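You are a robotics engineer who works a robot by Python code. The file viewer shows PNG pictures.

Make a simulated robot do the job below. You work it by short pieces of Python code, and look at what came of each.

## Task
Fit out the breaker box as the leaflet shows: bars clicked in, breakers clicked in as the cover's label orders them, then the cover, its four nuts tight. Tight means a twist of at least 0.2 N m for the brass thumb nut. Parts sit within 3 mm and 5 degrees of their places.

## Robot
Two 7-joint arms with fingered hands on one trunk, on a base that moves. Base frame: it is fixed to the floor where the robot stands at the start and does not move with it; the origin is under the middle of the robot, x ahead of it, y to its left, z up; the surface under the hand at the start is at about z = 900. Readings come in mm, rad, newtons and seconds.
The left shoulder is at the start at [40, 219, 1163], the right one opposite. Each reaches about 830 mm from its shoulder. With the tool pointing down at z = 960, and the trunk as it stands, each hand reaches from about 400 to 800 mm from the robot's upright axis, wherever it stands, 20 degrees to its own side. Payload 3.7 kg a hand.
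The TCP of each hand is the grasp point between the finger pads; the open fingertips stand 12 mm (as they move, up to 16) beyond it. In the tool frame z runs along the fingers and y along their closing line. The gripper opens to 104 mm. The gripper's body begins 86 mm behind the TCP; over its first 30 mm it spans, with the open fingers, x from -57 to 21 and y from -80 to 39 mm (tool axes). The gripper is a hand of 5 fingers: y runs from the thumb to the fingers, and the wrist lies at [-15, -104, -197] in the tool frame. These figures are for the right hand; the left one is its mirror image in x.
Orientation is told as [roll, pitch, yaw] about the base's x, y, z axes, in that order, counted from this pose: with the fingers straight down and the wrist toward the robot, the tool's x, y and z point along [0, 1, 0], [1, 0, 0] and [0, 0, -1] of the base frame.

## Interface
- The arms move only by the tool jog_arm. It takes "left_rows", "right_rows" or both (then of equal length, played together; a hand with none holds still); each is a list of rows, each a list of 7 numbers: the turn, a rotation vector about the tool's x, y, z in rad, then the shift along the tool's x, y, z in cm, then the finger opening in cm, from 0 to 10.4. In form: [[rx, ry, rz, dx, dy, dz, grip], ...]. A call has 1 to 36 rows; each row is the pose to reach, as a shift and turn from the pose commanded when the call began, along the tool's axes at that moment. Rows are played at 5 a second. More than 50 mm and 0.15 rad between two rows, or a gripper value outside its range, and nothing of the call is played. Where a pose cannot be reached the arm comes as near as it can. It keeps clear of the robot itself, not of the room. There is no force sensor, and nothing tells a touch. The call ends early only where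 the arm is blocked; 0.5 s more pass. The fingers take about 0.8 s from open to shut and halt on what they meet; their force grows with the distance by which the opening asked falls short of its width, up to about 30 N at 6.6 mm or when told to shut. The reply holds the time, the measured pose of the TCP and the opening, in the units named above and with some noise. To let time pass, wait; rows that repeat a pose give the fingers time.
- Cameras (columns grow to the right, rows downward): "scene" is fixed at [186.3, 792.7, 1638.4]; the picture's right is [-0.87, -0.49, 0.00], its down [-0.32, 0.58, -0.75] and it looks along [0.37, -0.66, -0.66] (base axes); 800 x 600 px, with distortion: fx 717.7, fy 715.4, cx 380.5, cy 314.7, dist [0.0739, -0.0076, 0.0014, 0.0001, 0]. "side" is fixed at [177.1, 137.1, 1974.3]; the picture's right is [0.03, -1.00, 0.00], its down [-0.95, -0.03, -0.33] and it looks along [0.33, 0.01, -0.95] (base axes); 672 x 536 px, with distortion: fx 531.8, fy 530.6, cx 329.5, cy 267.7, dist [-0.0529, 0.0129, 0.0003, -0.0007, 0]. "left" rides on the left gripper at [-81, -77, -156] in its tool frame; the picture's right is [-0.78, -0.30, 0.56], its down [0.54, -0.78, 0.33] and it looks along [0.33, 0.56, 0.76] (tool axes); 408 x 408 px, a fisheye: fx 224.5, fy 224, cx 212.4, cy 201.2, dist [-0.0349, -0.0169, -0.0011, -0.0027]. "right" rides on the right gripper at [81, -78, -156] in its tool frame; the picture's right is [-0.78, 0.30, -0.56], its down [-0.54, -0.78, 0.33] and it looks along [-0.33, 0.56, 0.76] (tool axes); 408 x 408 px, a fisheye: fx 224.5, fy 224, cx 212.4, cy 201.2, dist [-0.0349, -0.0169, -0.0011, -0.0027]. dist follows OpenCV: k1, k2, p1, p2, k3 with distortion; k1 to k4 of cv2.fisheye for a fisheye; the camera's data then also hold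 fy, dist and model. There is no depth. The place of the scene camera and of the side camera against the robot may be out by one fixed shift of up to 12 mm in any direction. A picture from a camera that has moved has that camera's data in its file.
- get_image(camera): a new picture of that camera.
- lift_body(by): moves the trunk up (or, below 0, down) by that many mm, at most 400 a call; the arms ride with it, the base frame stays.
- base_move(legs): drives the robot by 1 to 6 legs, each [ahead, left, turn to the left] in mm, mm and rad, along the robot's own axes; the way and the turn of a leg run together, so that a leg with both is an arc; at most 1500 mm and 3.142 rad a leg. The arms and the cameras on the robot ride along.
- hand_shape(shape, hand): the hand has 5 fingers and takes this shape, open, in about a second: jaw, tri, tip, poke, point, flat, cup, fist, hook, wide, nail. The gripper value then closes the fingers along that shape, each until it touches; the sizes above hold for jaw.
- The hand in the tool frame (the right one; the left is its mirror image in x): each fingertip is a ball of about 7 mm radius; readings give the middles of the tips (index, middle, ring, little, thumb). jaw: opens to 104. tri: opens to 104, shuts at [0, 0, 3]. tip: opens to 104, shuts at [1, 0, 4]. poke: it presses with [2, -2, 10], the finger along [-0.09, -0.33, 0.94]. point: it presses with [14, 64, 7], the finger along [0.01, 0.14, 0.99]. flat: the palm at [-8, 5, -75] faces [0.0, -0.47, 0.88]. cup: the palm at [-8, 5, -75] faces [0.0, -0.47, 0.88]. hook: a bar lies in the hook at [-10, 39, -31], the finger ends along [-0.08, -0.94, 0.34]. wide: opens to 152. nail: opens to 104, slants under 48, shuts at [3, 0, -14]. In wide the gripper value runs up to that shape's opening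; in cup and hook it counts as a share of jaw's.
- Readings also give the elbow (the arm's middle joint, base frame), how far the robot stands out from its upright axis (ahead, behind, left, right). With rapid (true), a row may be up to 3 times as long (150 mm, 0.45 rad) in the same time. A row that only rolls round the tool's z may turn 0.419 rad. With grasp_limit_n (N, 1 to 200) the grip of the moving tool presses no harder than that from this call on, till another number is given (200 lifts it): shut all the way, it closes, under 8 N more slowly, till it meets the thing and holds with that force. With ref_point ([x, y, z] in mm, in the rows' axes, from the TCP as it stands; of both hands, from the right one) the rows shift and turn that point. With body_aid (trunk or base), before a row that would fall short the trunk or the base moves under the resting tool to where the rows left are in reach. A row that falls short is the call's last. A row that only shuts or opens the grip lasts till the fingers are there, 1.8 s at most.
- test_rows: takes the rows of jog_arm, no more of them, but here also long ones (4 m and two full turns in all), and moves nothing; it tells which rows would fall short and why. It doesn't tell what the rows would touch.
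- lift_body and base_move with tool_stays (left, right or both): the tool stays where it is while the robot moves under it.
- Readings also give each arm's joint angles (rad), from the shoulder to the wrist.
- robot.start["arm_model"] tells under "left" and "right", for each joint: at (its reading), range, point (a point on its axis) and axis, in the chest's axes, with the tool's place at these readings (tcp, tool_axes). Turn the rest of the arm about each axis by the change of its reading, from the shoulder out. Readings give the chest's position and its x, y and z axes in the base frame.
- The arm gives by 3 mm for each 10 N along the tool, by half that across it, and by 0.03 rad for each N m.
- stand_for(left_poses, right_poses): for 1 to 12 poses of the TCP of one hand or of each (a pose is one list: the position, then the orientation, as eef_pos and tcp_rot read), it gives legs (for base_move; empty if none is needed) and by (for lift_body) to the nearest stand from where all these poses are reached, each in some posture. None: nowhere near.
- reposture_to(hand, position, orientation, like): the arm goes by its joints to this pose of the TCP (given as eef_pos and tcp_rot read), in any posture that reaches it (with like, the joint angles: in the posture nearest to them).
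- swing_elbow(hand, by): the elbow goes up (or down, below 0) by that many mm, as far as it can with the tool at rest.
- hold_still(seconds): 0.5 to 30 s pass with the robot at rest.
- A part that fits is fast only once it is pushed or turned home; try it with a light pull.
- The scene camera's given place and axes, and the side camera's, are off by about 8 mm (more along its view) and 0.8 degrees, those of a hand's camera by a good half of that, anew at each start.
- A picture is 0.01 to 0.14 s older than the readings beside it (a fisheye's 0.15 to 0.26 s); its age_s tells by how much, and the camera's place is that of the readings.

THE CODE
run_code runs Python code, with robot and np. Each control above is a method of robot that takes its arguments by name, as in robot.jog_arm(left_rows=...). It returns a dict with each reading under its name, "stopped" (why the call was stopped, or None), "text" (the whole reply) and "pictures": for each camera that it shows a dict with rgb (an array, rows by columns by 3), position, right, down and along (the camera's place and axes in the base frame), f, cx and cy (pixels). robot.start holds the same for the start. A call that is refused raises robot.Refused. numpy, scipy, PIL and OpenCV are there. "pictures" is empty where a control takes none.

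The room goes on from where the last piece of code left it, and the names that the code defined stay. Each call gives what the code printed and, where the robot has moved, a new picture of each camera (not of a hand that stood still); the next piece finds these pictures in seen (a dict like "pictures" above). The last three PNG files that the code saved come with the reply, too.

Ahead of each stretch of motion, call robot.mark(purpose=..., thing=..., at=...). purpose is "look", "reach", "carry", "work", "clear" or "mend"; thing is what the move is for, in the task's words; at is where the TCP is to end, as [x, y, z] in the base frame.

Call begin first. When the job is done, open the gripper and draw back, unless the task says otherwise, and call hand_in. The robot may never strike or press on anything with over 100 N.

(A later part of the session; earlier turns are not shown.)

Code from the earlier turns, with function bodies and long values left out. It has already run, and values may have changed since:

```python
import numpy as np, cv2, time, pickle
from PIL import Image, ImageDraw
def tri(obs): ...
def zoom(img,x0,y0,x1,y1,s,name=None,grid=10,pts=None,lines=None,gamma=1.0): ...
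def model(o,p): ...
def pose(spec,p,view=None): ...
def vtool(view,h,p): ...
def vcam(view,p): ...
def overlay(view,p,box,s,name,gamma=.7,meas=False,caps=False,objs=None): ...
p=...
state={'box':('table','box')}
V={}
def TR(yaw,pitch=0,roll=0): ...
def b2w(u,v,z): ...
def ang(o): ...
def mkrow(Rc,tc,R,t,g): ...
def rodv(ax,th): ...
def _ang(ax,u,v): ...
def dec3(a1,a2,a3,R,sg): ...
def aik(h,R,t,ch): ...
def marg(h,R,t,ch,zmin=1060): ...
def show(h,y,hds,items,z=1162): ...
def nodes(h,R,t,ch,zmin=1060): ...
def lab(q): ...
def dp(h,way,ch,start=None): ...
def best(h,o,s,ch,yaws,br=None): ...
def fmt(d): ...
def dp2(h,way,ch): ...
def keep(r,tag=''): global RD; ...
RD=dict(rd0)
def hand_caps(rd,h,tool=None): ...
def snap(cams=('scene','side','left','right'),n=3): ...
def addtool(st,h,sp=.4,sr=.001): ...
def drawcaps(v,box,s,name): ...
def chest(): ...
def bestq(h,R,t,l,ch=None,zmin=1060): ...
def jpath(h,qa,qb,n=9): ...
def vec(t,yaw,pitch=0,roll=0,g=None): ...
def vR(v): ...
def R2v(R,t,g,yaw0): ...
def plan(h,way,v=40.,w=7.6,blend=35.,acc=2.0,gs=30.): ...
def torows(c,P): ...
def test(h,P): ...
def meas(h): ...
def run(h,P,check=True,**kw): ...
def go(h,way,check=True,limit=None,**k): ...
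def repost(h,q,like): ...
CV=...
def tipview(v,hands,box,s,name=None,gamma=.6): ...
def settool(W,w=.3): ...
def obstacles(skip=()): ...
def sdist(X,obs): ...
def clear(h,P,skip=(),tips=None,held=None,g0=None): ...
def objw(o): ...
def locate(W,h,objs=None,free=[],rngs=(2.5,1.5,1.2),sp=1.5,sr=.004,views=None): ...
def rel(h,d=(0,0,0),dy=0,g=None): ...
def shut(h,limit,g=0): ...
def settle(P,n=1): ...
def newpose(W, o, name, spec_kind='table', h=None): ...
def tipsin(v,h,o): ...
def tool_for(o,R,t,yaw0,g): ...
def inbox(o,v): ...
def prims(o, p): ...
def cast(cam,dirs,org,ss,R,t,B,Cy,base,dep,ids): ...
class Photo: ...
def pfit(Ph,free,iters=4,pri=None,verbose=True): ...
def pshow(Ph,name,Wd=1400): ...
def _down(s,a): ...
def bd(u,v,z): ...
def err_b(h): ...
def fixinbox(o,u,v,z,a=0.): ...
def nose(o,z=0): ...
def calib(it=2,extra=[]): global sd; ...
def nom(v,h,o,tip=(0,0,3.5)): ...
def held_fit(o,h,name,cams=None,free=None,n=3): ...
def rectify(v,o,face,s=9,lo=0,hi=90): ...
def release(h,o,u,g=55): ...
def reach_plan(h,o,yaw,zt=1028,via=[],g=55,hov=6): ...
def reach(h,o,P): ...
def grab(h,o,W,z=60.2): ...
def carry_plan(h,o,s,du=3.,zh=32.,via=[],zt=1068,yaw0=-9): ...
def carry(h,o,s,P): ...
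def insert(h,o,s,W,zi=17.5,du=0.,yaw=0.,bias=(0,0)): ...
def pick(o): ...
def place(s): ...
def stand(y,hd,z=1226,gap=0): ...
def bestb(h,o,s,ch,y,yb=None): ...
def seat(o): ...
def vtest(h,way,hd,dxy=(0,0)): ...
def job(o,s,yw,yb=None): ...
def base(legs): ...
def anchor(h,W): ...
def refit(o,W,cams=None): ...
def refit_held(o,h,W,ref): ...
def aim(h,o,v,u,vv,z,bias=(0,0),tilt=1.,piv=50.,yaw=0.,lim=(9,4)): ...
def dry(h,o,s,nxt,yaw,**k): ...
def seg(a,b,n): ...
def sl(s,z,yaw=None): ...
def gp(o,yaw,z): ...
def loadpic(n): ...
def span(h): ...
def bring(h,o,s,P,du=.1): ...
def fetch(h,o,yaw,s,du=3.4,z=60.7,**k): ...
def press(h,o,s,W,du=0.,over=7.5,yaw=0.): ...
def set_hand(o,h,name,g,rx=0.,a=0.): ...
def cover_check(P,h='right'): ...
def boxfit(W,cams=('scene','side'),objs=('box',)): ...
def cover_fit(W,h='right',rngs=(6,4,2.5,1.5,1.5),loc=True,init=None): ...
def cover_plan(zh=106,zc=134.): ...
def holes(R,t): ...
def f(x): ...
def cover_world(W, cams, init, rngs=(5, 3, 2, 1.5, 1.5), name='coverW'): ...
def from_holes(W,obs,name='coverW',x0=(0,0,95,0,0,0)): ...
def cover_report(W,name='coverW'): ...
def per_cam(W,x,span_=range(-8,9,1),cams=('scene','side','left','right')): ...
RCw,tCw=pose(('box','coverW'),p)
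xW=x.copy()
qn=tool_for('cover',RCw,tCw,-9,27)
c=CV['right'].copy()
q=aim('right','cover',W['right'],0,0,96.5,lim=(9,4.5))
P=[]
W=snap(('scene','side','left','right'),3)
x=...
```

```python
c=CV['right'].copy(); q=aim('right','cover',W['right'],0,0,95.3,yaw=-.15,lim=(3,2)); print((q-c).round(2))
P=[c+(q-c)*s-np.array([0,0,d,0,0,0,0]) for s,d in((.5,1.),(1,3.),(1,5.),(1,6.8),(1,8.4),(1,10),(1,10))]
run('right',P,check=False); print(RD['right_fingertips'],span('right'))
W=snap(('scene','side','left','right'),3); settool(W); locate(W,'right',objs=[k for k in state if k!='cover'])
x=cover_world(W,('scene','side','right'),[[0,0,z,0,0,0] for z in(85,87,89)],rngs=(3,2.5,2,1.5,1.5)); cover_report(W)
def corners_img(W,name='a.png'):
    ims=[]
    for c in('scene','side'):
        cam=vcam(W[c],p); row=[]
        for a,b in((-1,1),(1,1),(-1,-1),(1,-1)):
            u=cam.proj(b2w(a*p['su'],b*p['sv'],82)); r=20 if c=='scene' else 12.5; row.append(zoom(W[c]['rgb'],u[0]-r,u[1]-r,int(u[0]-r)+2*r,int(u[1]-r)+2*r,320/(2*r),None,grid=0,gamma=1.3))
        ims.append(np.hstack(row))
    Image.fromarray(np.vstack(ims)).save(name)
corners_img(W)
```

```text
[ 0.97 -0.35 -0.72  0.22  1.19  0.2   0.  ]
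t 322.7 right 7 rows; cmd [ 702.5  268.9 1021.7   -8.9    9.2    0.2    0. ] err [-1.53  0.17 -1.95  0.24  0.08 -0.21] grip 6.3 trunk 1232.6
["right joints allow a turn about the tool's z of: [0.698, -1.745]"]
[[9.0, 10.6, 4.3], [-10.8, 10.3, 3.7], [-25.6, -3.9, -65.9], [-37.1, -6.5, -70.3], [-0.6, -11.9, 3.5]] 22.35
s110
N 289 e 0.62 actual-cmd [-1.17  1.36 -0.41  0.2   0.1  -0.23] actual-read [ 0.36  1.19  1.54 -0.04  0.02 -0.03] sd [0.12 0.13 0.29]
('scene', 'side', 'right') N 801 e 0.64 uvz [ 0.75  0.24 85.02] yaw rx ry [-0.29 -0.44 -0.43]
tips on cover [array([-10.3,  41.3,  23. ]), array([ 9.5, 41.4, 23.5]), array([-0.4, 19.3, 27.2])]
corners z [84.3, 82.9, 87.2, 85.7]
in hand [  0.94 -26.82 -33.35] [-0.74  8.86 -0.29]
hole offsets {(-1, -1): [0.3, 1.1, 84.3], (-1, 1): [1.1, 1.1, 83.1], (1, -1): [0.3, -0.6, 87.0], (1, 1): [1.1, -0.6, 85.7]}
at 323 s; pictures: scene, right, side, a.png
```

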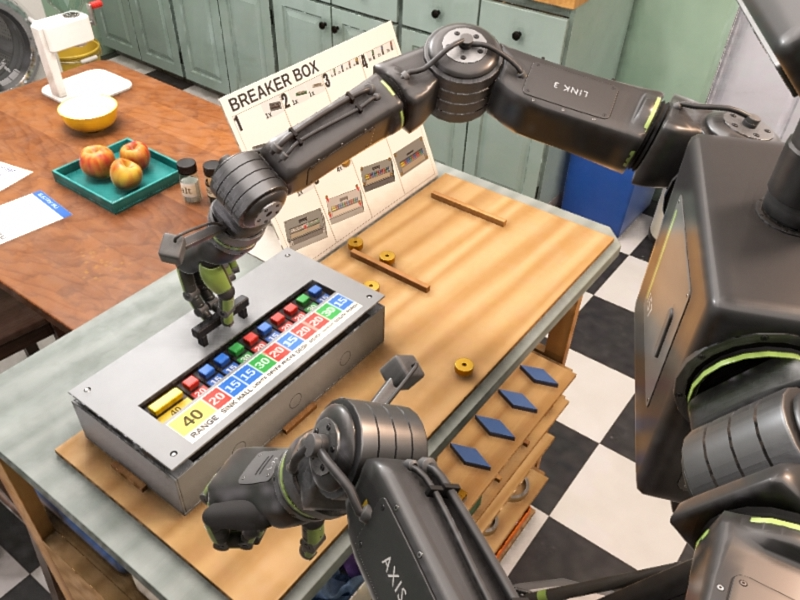

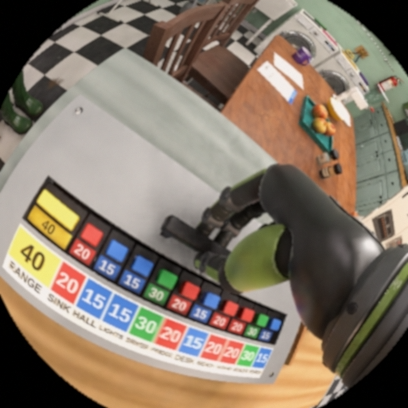

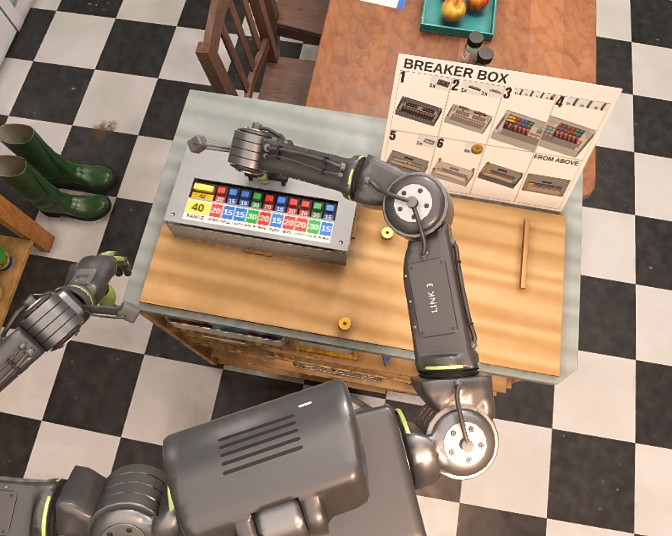

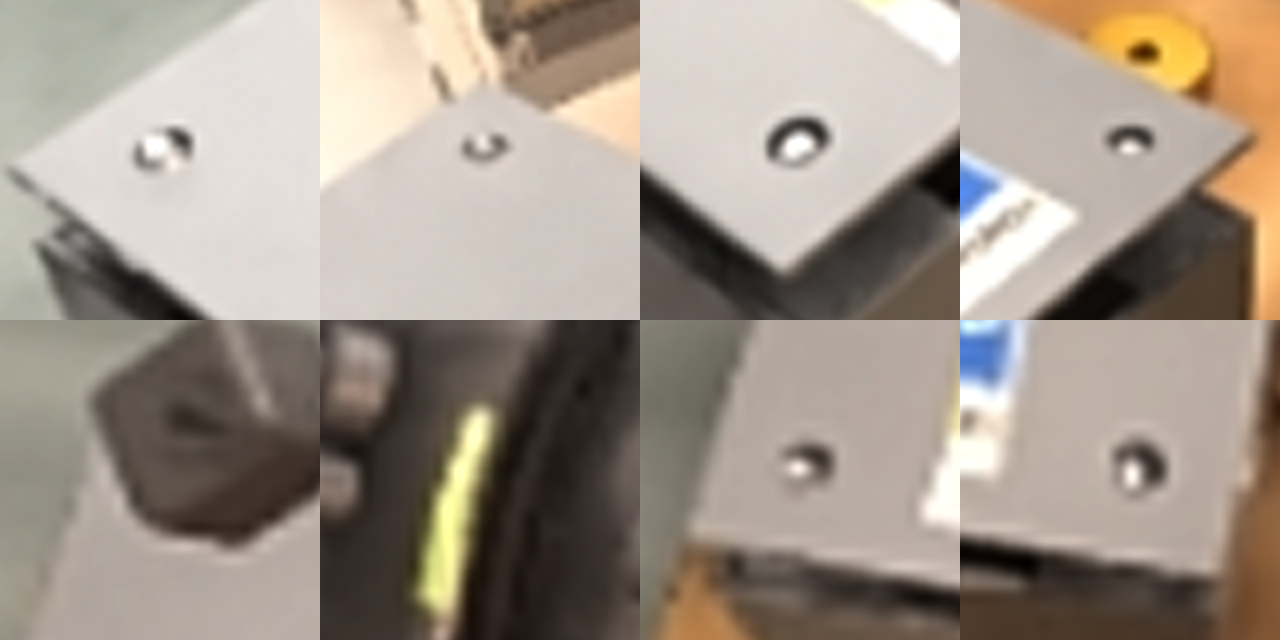

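```python
robot.mark(purpose='carry',thing='cover',at=[float(x) for x in b2w(0,30.4,97.5).round()])
c=CV['right'].copy(); q=c.copy(); q[:3]+=bd(-.6,-.3,0); q[3]+=.2; q[4]-=.4; q[5]+=.3
P=[c+(q-c)*s-np.array([0,0,d,0,0,0,0]) for s,d in((.5,1.5),(1,4.),(1,6.5),(1,9),(1,12),(1,15),(1,17),(1,17))]
run('right',P,check=False); print(RD['right_fingertips'],span('right'))
W=snap(('scene','side','left','right'),3); settool(W); locate(W,'right',objs=[k for k in state if k not in('cover','box')])
x=cover_world(W,('scene','side','right'),[[0,0,z,0,0,0] for z in(69,73,77)],rngs=(3,2.5,2,1.5,1.5)); cover_report(W)
corners_img(W); overlay(W['scene'],p,(50,220,400,520),3.5,'b.png')
```

```text
t 324.4 right 8 rows; cmd [ 702.3  269.6 1004.7   -8.7    8.8    0.5    0. ] err [-1.23 -0.77  2.35  0.04 -0.32 -0.11] grip 6.4 trunk 1232.5
["right joints allow a turn about the tool's z of: [0.698, -1.745]"]
[[9.8, 9.1, 3.7], [-9.0, 10.1, 4.5], [-25.6, -3.9, -65.9], [-37.1, -6.5, -70.3], [0.8, -12.5, 2.6]] 22.1
s111
N 310 e 0.76 actual-cmd [-1.26  1.17  3.11 -0.   -0.26 -0.17] actual-read [-0.03  1.94  0.77 -0.04  0.06 -0.07] sd [0.08 0.09 0.22]
('scene', 'side', 'right') N 561 e 0.36 uvz [ 0.01  0.69 71.32] yaw rx ry [-0.04 -0.07 -0.02]
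tips on cover [array([-10.8,  39.4,  23.9]), array([ 8. , 40.4, 22.8]), array([-1.6, 18.3, 28.1])]
corners z [71.4, 71.2, 71.5, 71.3]
in hand [  0.83 -26.43 -33.08] [-0.42  8.47 -0.29]
hole offsets {(-1, -1): [-0.0, 0.8, 71.4], (-1, 1): [0.1, 0.8, 71.2], (1, -1): [-0.0, 0.6, 71.5], (1, 1): [0.1, 0.6, 71.3]}
at 324 s; pictures: scene, right, side, a.png, b.png
```

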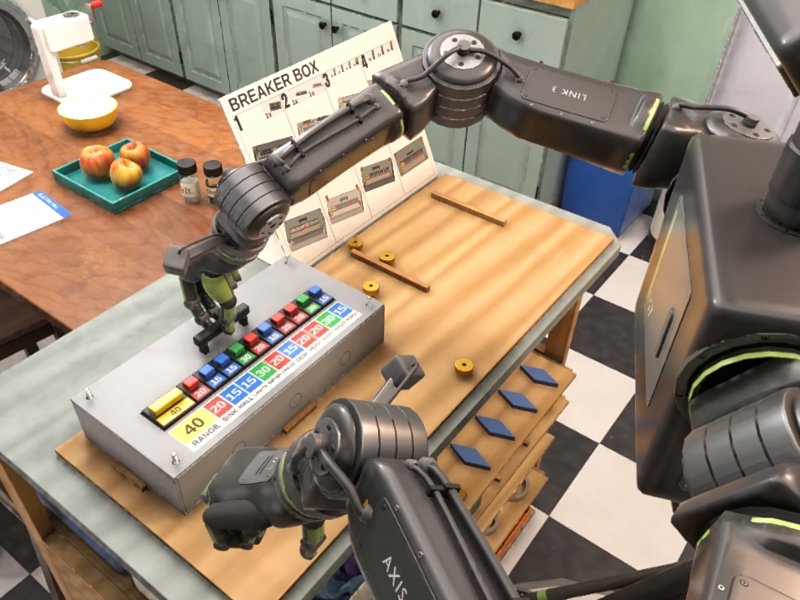

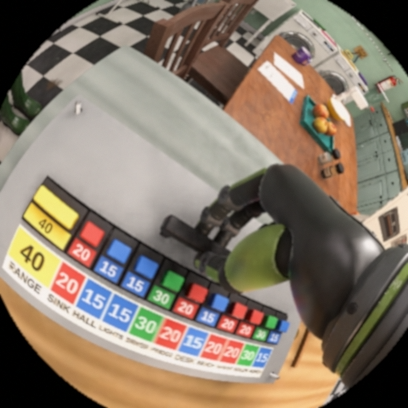

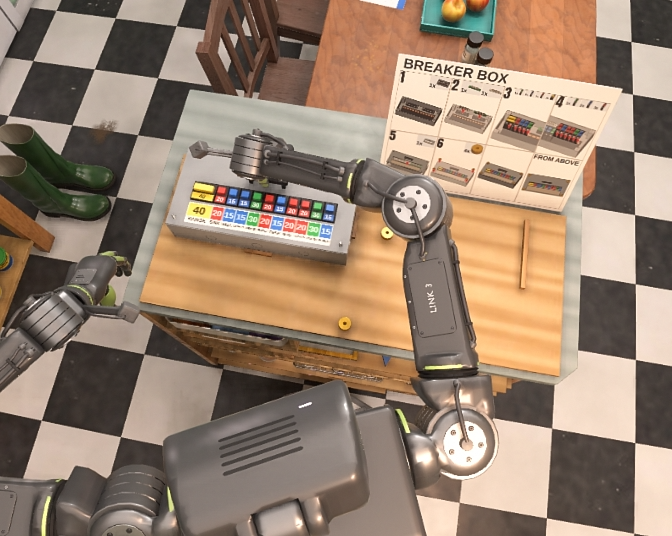

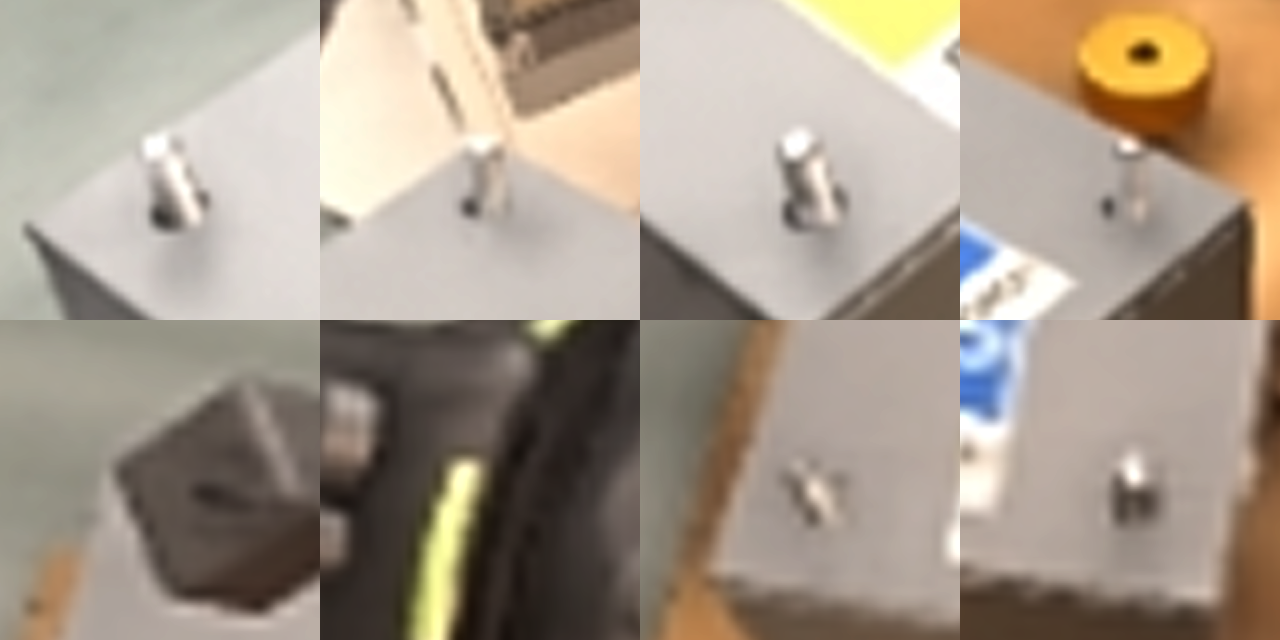

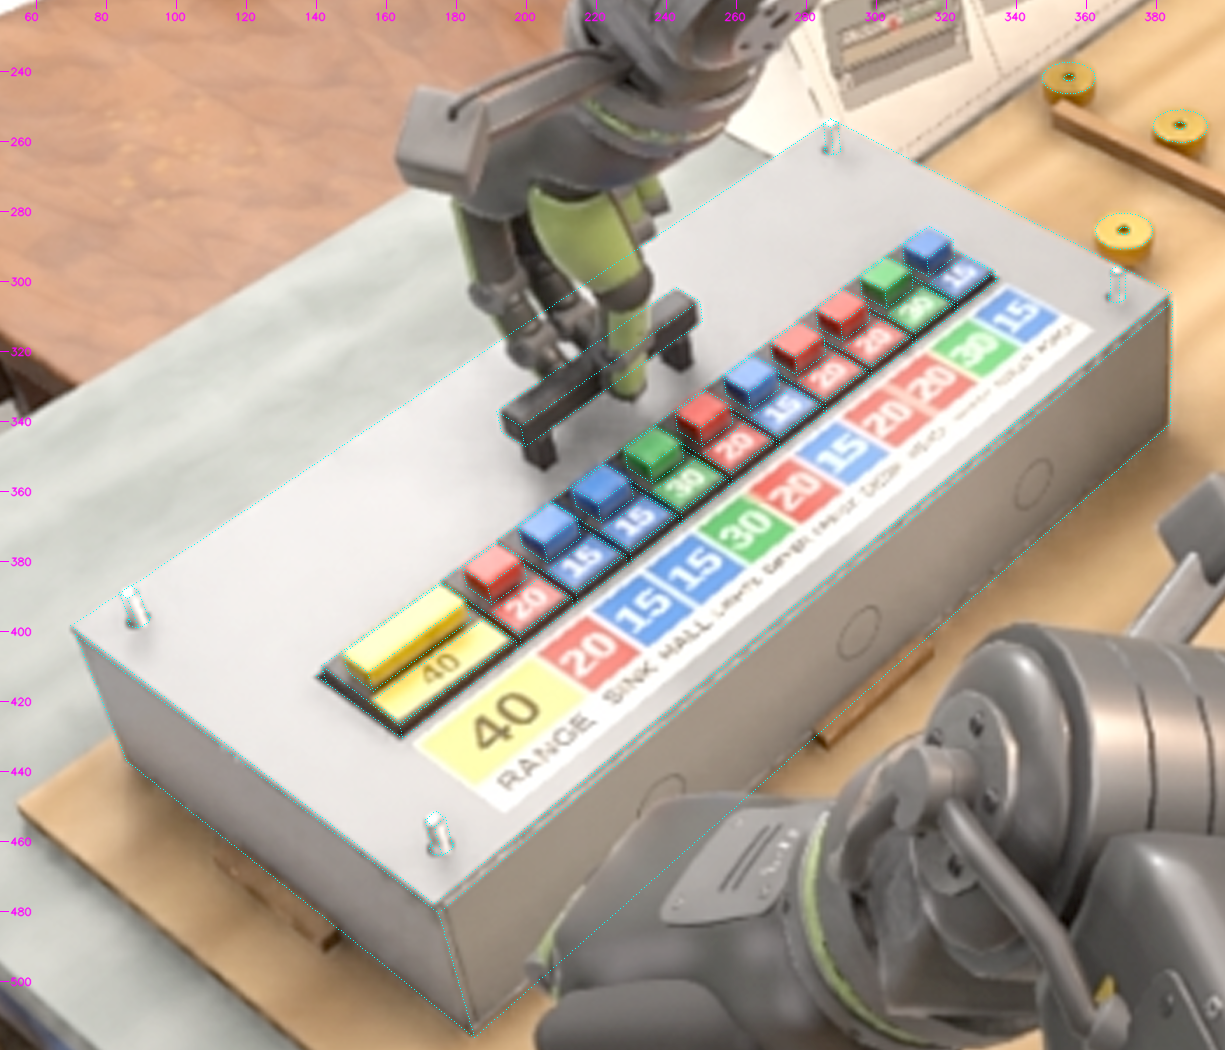

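```python
W=snap(('scene','side','left','right'),8); settool(W)
a=zoom(W['scene']['rgb'],150,430,230,500,9,None,gamma=.7); b=zoom(W['scene']['rgb'],320,280,400,350,9,None,gamma=.7); Image.fromarray(np.hstack([a,b])).save('a.png')
zoom(W['left']['rgb'],215,70,345,160,10,'b.png',gamma=.7)
a=zoom(V['s97side']['rgb'],378,130,578,215,7,None,grid=0); Image.fromarray(a).save('c.png')
```

```text
s112
at 324 s; pictures: a.png, b.png, c.png
```

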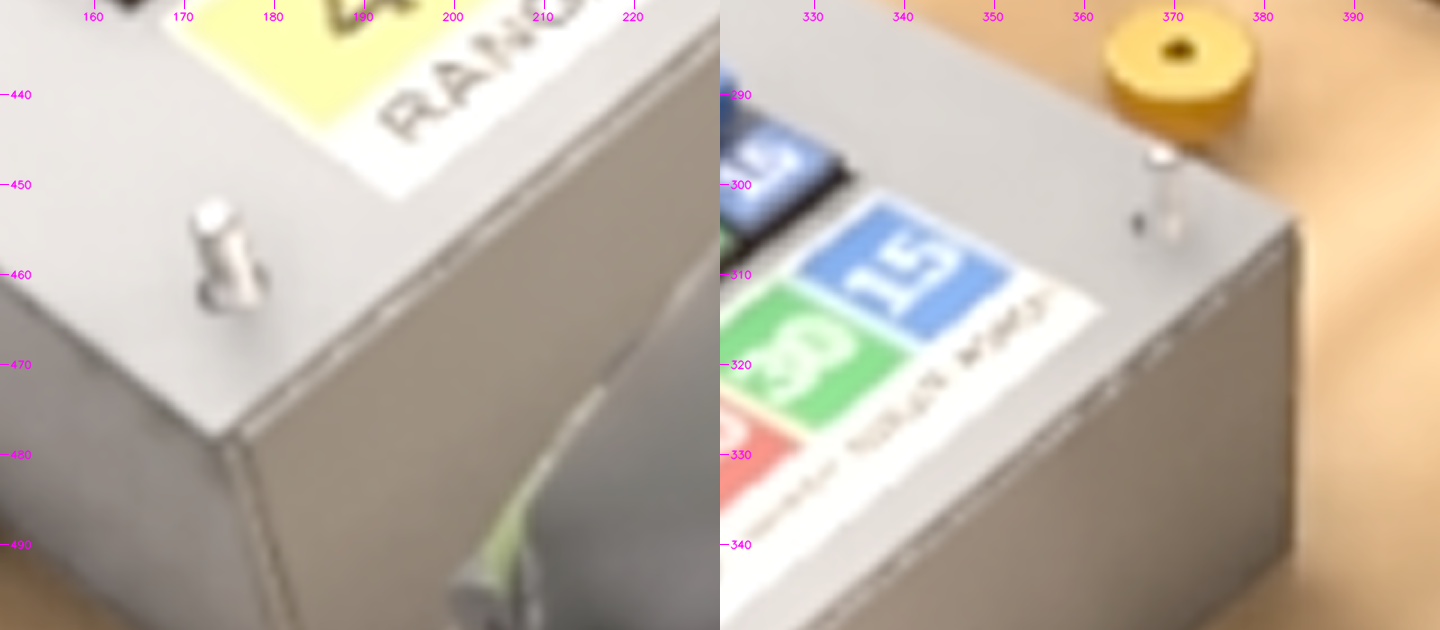

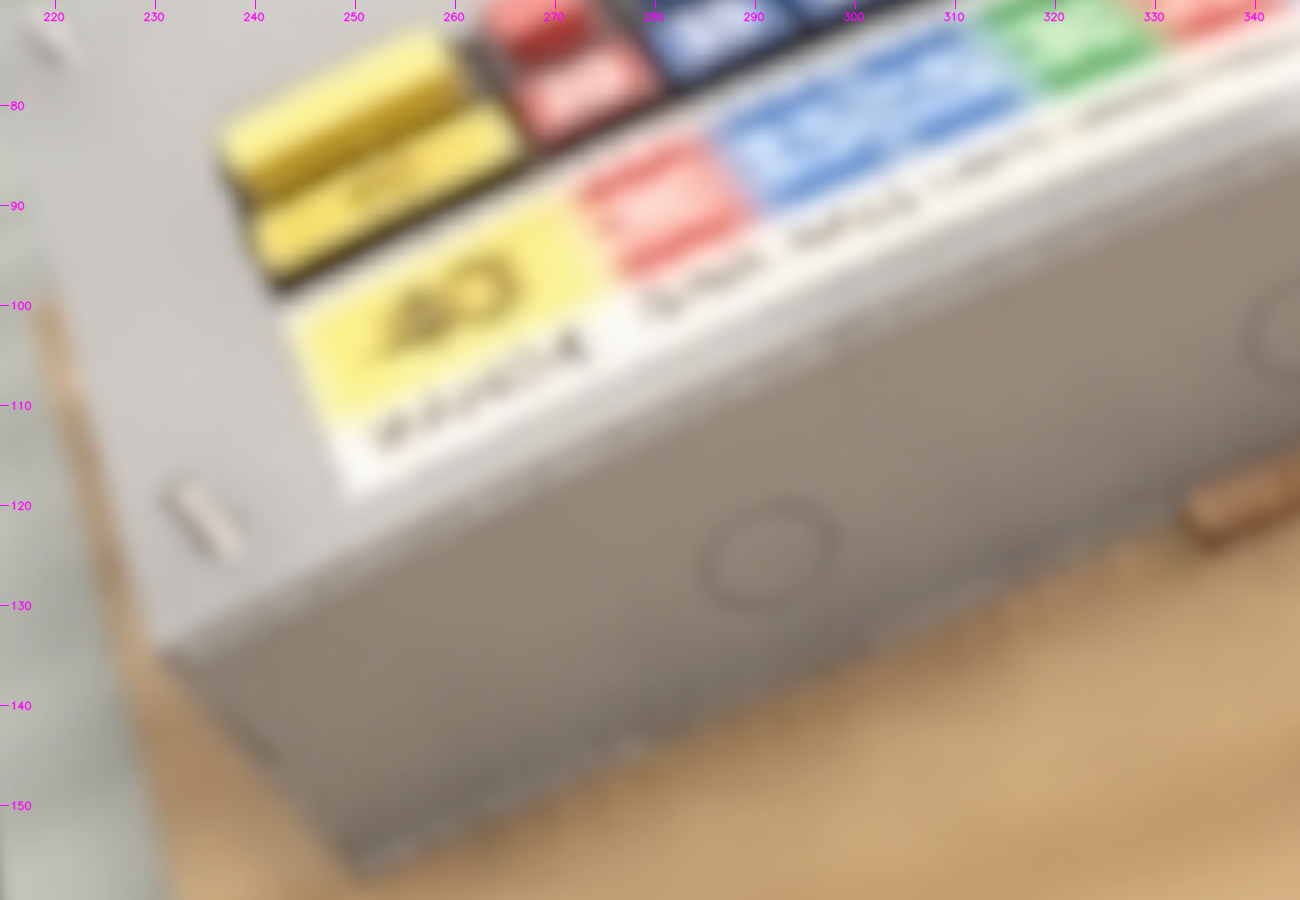

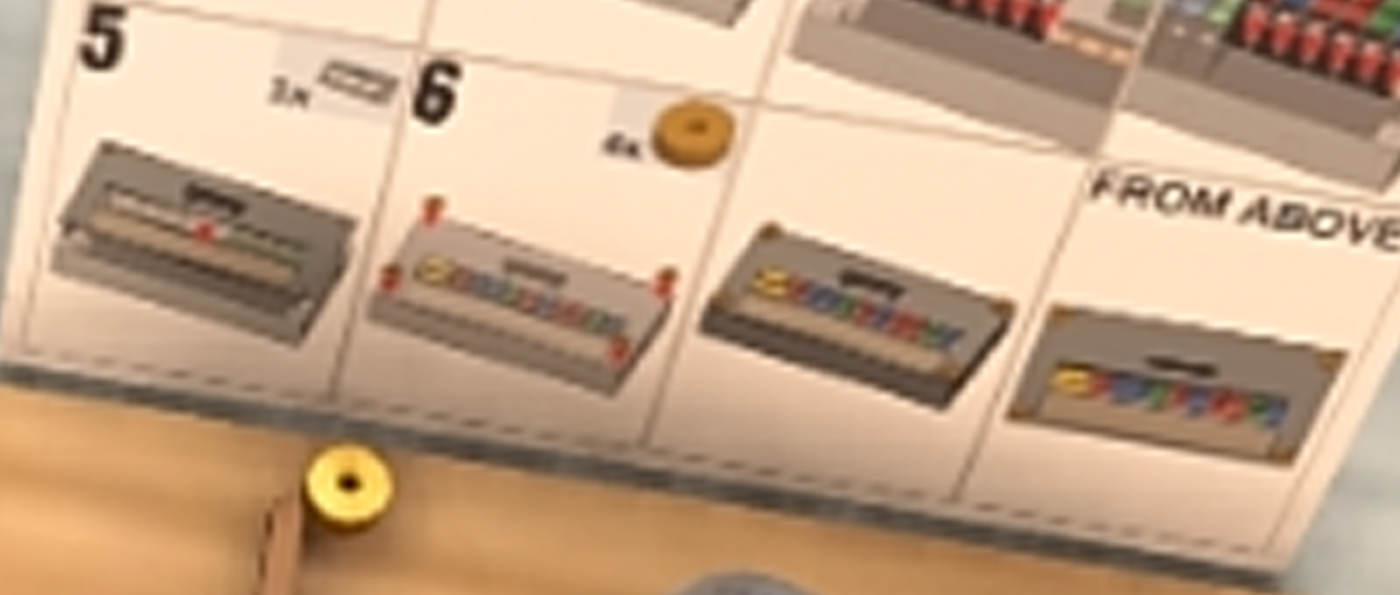

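```python
p['H']=p['H']; p.update({'coverF.x':0.,'coverF.y':.7,'coverF.z':71.3,'coverF.a':0.,'coverF.rx':0.,'coverF.ry':0.})
zoom(V['s112scene']['rgb'],335,225,445,300,11,'a.png',gamma=.8)
zoom(V['s97side']['rgb'],375,180,455,255,12,'b.png',gamma=.8)
zoom(V['s64right']['rgb'],90,160,200,335,6,'c.png',gamma=.7)
print({n:np.round([p[n+'.x'],p[n+'.y']],1) for n in('n1','n2','n3','n4')})
STUD={k:b2w(a*p['su'],b*p['sv'],73.3) for k,(a,b) in dict(LF=(-1,-1),LB=(-1,1),RF=(1,-1),RB=(1,1)).items()}; print({k:v.round(1) for k,v in STUD.items()})
def yawrange(h,t,ch,hd,th=.08):
    ys=np.arange(-260,261,10)+round(hd/10)*10; m=np.array([marg(h,TR(y),t,ch)[0] for y in ys]); return ' '.join('%d:%.1f'%(y,x) for y,x in zip(ys,m) if x>th and abs(y-hd-(60 if h=='right' else -60))<=180)
ch=(np.array(RD['chest axes']).T,np.array(RD['chest position']))
for k,h in(('RF','right'),('RB','right'),('LF','left')): print(k,h,yawrange(h,STUD[k]+[0,0,15],ch,14))
```

```text
{'n1': array([416.1, 103.7]), 'n2': array([618. ,  14.5]), 'n3': array([633.7, -68.6]), 'n4': array([700.1, -76.3])}
{'LF': array([619. , 459.1, 980.9]), 'LB': array([775.2, 434.1, 980.9]), 'RF': array([564. , 115.8, 980.9]), 'RB': array([720.2,  90.7, 980.9])}
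RF right -90:0.1 -80:0.1 -70:0.2 -60:0.3 -50:0.4 -40:0.4 -30:0.4 -20:0.4 -10:0.3 0:0.3 10:0.3 20:0.3 30:0.3 40:0.3 50:0.4 60:0.4 70:0.5 80:0.6 90:0.6 100:0.7 110:0.8 120:0.8 130:0.7 140:0.6 150:0.5 160:0.5 170:0.4 180:0.4 190:0.4 200:0.3 210:0.3 220:0.2 230:0.2 240:0.1
RB right -100:0.2 -90:0.3 -80:0.3 -70:0.4 -60:0.4 -50:0.5 -40:0.5 -30:0.6 -20:0.7 -10:0.7 0:0.8 10:0.9 20:0.9 30:0.9 40:1.0 50:1.0 60:1.1 70:1.0 80:0.9 90:0.7 100:0.5 110:0.3 120:0.1
LF left -100:0.1 -90:0.3 -80:0.5 -70:0.8 -60:0.9 -50:1.0 -40:1.1 -30:1.0 -20:0.9 -10:0.9 0:0.8 10:0.8 20:0.8 30:0.7 40:0.7 50:0.6 60:0.5 70:0.5 80:0.5 90:0.4 100:0.4 110:0.3 120:0.3 130:0.2
at 324 s; pictures: a.png, b.png, c.png
```

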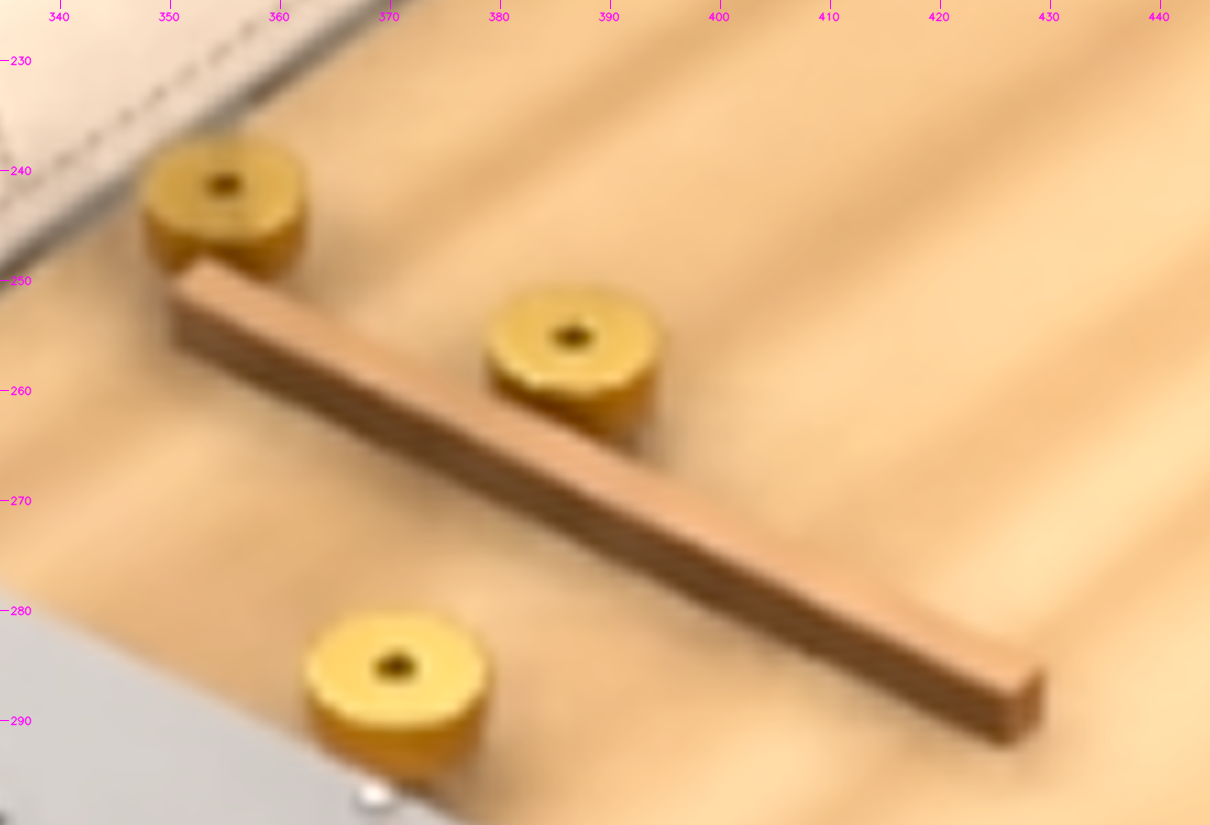

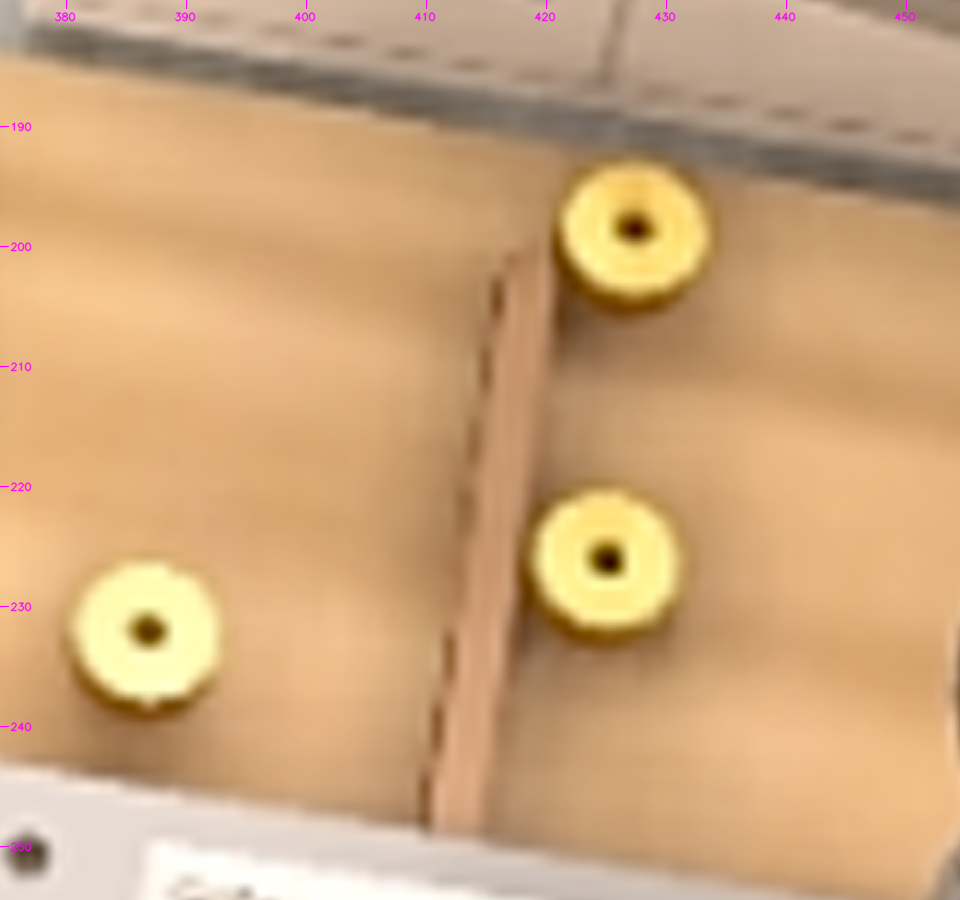

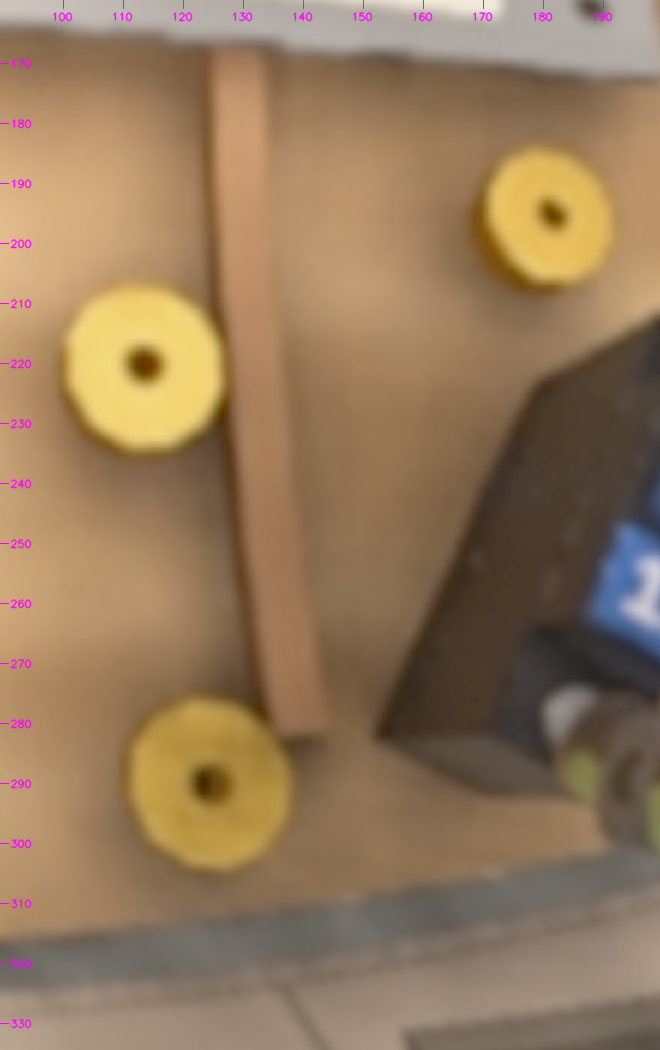

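```python
cs=vcam(V['s112scene'],p); cr=vcam(V['s64right'],p); cd=vcam(V['s97side'],p)
X1,r1=tri([(cs,np.array([350.2,251.0])),(cr,np.array([143.8,281.8]))]); X2,r2=tri([(cs,np.array([353.2,247.8])),(cr,np.array([135,282.]))]); print(X1.round(1),r1.round(1),X2.round(1),r2.round(1))
zr=(X1[2]+X2[2])/2
print('near',cs.onz(np.array([426.5,287.7]),zr).round(1),cs.onz(np.array([429.5,284.8]),zr).round(1),cs.onz(np.array([426.2,292.5]),p['z0']).round(1))
print('right cam edges',[cr.onz(np.array(u,float),zr).round(1) for u in((125.3,170),(134,170),(128.5,230),(137.5,230))])
# leaflet foot and board edge
print('foot',[cd.onz(np.array(u,float),903).round() for u in((380,181.8),(420,187.8),(450,192.3))],[cr.onz(np.array(u,float),903).round() for u in((92,324),(150,318.5),(195,309.5))])
print('board edge',[cd.onz(np.array(u,float),p['z0']).round() for u in((380,185),(420,191.2),(450,196.3))])
obs=obstacles(); R,t,B=obs[-1][1:]; print(R.round(3),t)
Xs=[cd.onz(np.array(u,float),903) for u in((380,181.8),(420,187.8),(450,192.3))]; print([(R.T@(x-t)).round(1) for x in Xs])
```

```text
[697.4 -54.1 918.4] [-0.5 -0.1 -0.2 -0.2] [695.5 -63.1 919.8] [0.2 0.  0.1 0.1]
near [539.6 -28.5 919.1] [538.7 -37.5 919.1] [540.3 -30.2 907.6]
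right cam edges [array([579.9, -44.3, 919.1]), array([580.6, -34.1, 919.1]), array([644.8, -54.8, 919.1]), array([646.4, -45.4, 919.1])]
foot [array([750.,  26., 903.]), array([737., -65., 903.]), array([ 727., -132.,  903.])] [array([ 727., -118.,  903.]), array([739., -57., 903.]), array([748.,  -2., 903.])]
board edge [array([740.,  26., 908.]), array([726., -63., 908.]), array([ 715., -131.,  908.])]
[[-0.15  0.89  0.42]
 [-0.99 -0.13 -0.08]
 [-0.01 -0.43  0.9 ]] [750.  33. 905.]
[array([ 7. ,  2.1, -1.1]), array([98.5,  2.2,  0.1]), array([166.8,   2.4,   1.1])]
at 324 s; pictures: none, as the robot has not moved
```

```python
def profile(k,h,x0,ys=(-55,70),zs=(-55,30),s=6,cam=None):
    v=V[k]; c=vcam(v,p); Rt,tt=vtool(v,h,p); yy,zz=np.meshgrid(np.arange(ys[0],ys[1],1/s),np.arange(zs[0],zs[1],1/s))
    X=tt+np.stack([np.full_like(yy,x0),yy,zz],-1)@Rt.T; u=c.proj(X).astype(np.float32); im=cv2.remap(v['rgb'],u[...,0],u[...,1],cv2.INTER_CUBIC); im=np.ascontiguousarray((255*(im/255)**.65).astype(np.uint8))
    for y in range(ys[0]//10*10+10,ys[1],10): cv2.line(im,(int((y-ys[0])*s),0),(int((y-ys[0])*s),8),(255,0,255),1); cv2.putText(im,str(y),(int((y-ys[0])*s)-8,20),0,.35,(255,0,255),1)
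    for z in range(zs[0]//10*10+10,zs[1],10): cv2.line(im,(0,int((z-zs[0])*s)),(8,int((z-zs[0])*s)),(255,0,255),1); cv2.putText(im,str(z),(10,int((z-zs[0])*s)+4),0,.35,(255,0,255),1)
    for t in np.array(v['rd'][h+'_fingertips'])[[1,4]]:
        d=Rt.T@(c.pos-tt)-t; q=t+d*(x0-t[0])/d[0]; cv2.circle(im,(int((q[1]-ys[0])*s),int((q[2]-zs[0])*s)),3,(0,255,255),-1)
    d=Rt.T@(c.pos-tt); print(k,'view dir in tool',(d/np.linalg.norm(d)).round(2)); return im
ims=[profile('s97scene','right',-9),profile('s98scene','right',-9),profile('s91scene','right',-9),profile('s92scene','right',-9)]
Image.fromarray(np.vstack([np.hstack(ims[:2]),np.hstack(ims[2:])])).save('a.png')
ims=[profile('s97left','right',-9),profile('s49left' if 's49left' in V else 's97left','right',-9)]
Image.fromarray(np.hstack(ims)).save('b.png')
```

```text
s97scene view dir in tool [-0.73  0.26 -0.63]
s98scene view dir in tool [-0.72  0.27 -0.64]
s91scene view dir in tool [-0.87 -0.08 -0.48]
s92scene view dir in tool [-0.87 -0.08 -0.48]
s97left view dir in tool [-0.87  0.21 -0.45]
s97left view dir in tool [-0.87  0.21 -0.45]
at 324 s; pictures: a.png, b.png
```

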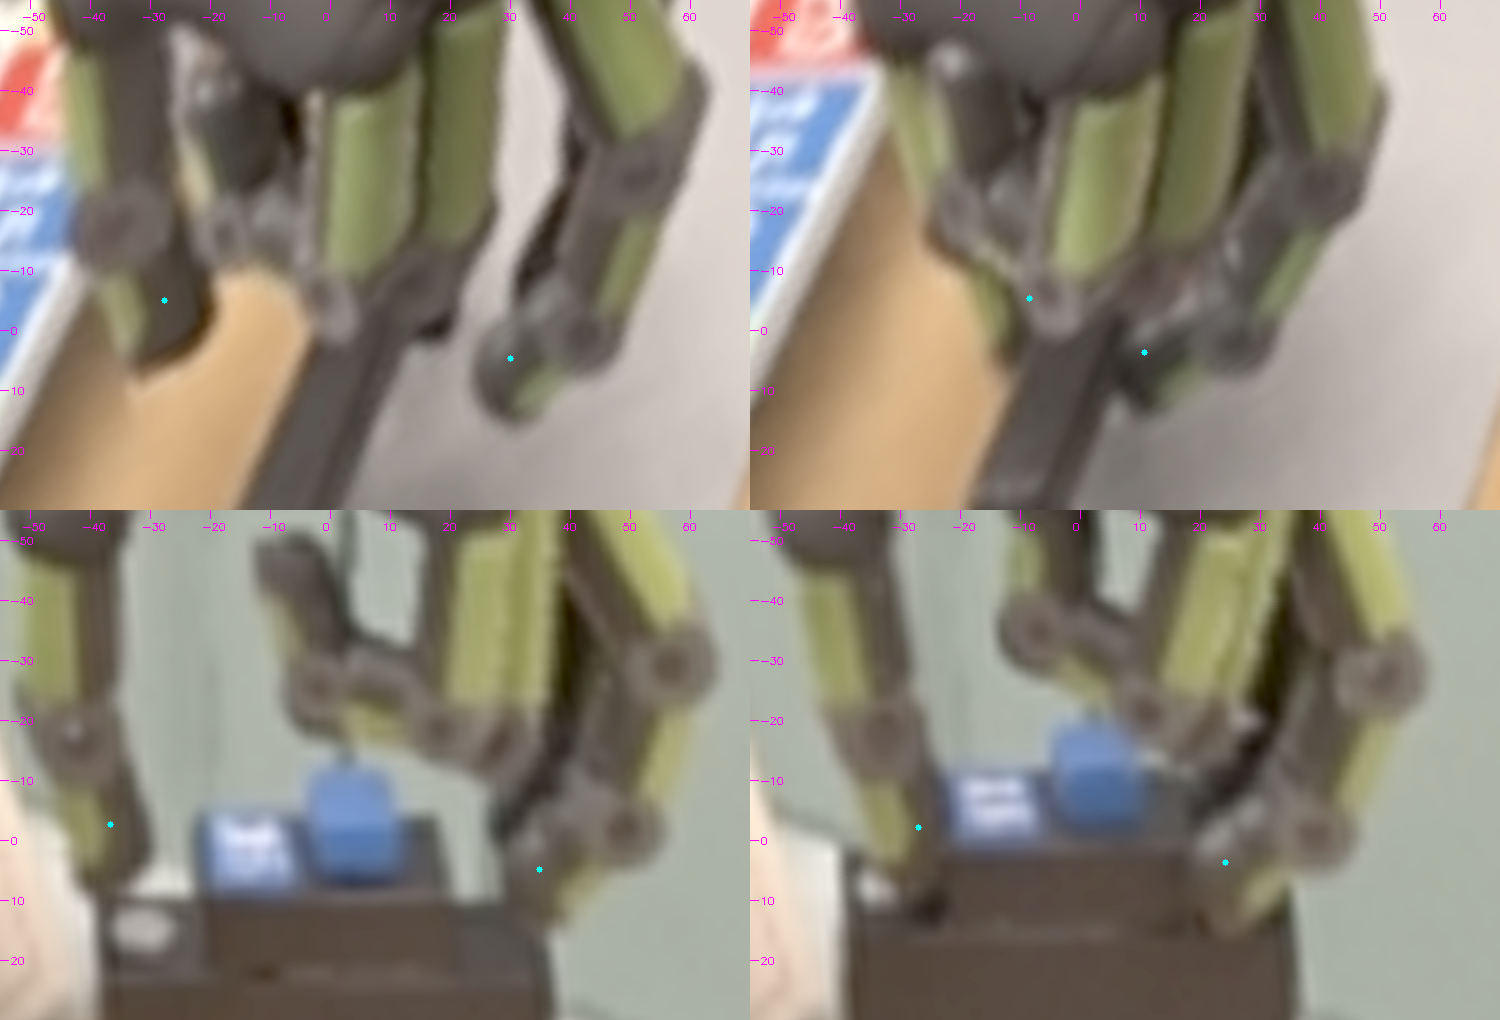

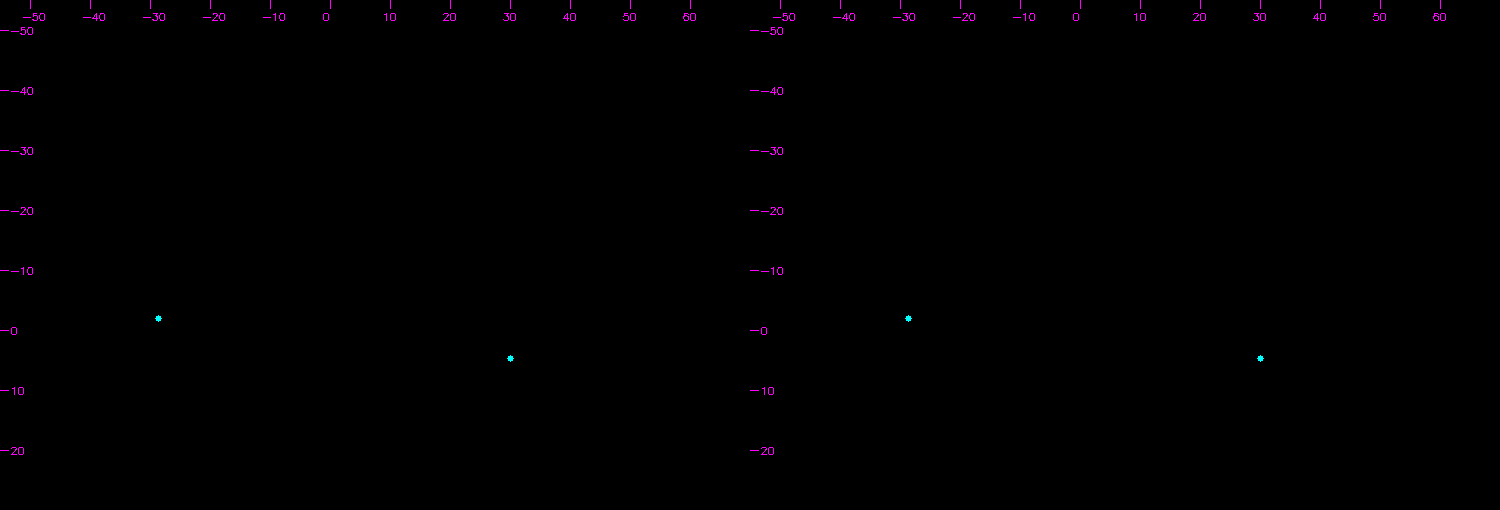

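```python
s=open('lib2.py').read()
print(model('n1',p)[0]); print(prims('n1',p))
print({k:round(v,2) for k,v in p.items() if k.startswith('n') and len(k)<8})
print(s[:3500])
```

```text
[(np.float64(-11.870380595920562), np.float64(11.870380595920562), np.float64(-5.161035041704592), np.float64(5.161035041704592), 5.0, np.float64(15.092269384666462)), (np.float64(-5.161035041704592), np.float64(5.161035041704592), np.float64(-11.870380595920562), np.float64(11.870380595920562), 5.0, np.float64(15.092269384666462)), (np.float64(-9.031811322983035), np.float64(9.031811322983035), np.float64(-9.031811322983035), np.float64(9.031811322983035), 0, np.float64(15.092269384666462))]
([], [(0, 0, np.float64(12.902587604261479), 5.0, np.float64(15.092269384666462)), (0, 0, 8.0, 0, 5.0), (0, 0, 2.8, 0, np.float64(15.142269384666463))])
{'nw': np.float64(23.56), 'n0': np.float64(-20.48), 'n1': np.float64(20.89), 'nh': np.float64(63.48), 'n1.x': np.float64(416.08), 'n1.y': np.float64(103.68), 'n1.a': 0.0, 'n1.z': 0.0, 'n2.x': np.float64(618.0), 'n2.y': np.float64(14.48), 'n2.a': 0.0, 'n2.z': 0.0, 'n3.x': np.float64(633.68), 'n3.y': np.float64(-68.64), 'n3.a': 0.0, 'n3.z': 0.0, 'n4.x': np.float64(700.15), 'n4.y': np.float64(-76.26), 'n4.a': 0.0, 'n4.z': 0.0}

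    if o
at 324 s; pictures: none, as the robot has not moved
```

```python
W=snap(('scene','side','right'))
for c in W: Image.fromarray(W[c]['rgb']).save(c+'_now.png')
print(RD['right_fingertips'],RD['right_grip_width'],RD['right_joint angles'],RD['chest position'])
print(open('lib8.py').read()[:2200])
```

```text
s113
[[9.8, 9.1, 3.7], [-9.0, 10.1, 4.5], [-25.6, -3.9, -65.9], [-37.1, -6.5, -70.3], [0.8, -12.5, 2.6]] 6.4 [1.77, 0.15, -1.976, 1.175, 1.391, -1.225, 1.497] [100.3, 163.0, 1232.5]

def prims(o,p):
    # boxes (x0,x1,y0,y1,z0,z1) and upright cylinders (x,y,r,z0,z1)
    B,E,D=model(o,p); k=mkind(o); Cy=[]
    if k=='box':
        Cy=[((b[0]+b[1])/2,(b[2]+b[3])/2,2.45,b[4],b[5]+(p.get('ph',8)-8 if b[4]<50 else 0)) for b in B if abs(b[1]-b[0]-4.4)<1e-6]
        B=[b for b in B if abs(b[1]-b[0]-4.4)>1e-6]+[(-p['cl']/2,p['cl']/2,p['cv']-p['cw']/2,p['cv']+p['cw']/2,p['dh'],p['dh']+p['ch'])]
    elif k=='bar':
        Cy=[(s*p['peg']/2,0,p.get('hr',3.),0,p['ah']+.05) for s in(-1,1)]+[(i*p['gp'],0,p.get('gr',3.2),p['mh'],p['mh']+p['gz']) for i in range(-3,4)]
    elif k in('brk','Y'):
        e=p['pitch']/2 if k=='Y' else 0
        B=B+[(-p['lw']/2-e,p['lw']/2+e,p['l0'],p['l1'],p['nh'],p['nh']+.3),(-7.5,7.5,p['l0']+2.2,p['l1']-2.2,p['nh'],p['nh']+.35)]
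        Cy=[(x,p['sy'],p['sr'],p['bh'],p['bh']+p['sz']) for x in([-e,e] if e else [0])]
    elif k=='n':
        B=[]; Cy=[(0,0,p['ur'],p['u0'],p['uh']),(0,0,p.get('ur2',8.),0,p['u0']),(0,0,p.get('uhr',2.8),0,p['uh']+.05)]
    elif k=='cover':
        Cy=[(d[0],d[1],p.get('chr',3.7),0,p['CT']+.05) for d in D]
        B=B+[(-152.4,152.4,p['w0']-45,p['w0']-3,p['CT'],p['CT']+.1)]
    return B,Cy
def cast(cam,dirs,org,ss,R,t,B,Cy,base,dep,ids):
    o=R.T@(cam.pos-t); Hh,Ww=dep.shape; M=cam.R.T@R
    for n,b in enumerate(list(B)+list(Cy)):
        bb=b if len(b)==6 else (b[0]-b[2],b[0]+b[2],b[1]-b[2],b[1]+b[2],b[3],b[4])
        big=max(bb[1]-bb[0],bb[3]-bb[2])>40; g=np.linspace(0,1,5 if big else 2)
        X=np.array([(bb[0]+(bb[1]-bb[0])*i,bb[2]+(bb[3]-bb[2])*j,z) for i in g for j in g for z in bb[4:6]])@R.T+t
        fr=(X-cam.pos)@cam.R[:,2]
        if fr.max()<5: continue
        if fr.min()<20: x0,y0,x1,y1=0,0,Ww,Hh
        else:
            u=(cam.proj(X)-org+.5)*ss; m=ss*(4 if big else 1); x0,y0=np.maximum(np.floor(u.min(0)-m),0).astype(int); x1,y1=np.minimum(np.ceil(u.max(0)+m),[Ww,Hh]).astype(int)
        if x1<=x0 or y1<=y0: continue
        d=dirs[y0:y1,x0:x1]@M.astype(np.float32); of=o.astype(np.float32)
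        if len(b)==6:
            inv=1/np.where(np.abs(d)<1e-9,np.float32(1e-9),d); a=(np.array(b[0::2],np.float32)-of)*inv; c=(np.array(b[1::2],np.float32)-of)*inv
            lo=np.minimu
at 324 s; pictures: scene_now.png, side_now.png, right_now.png
```

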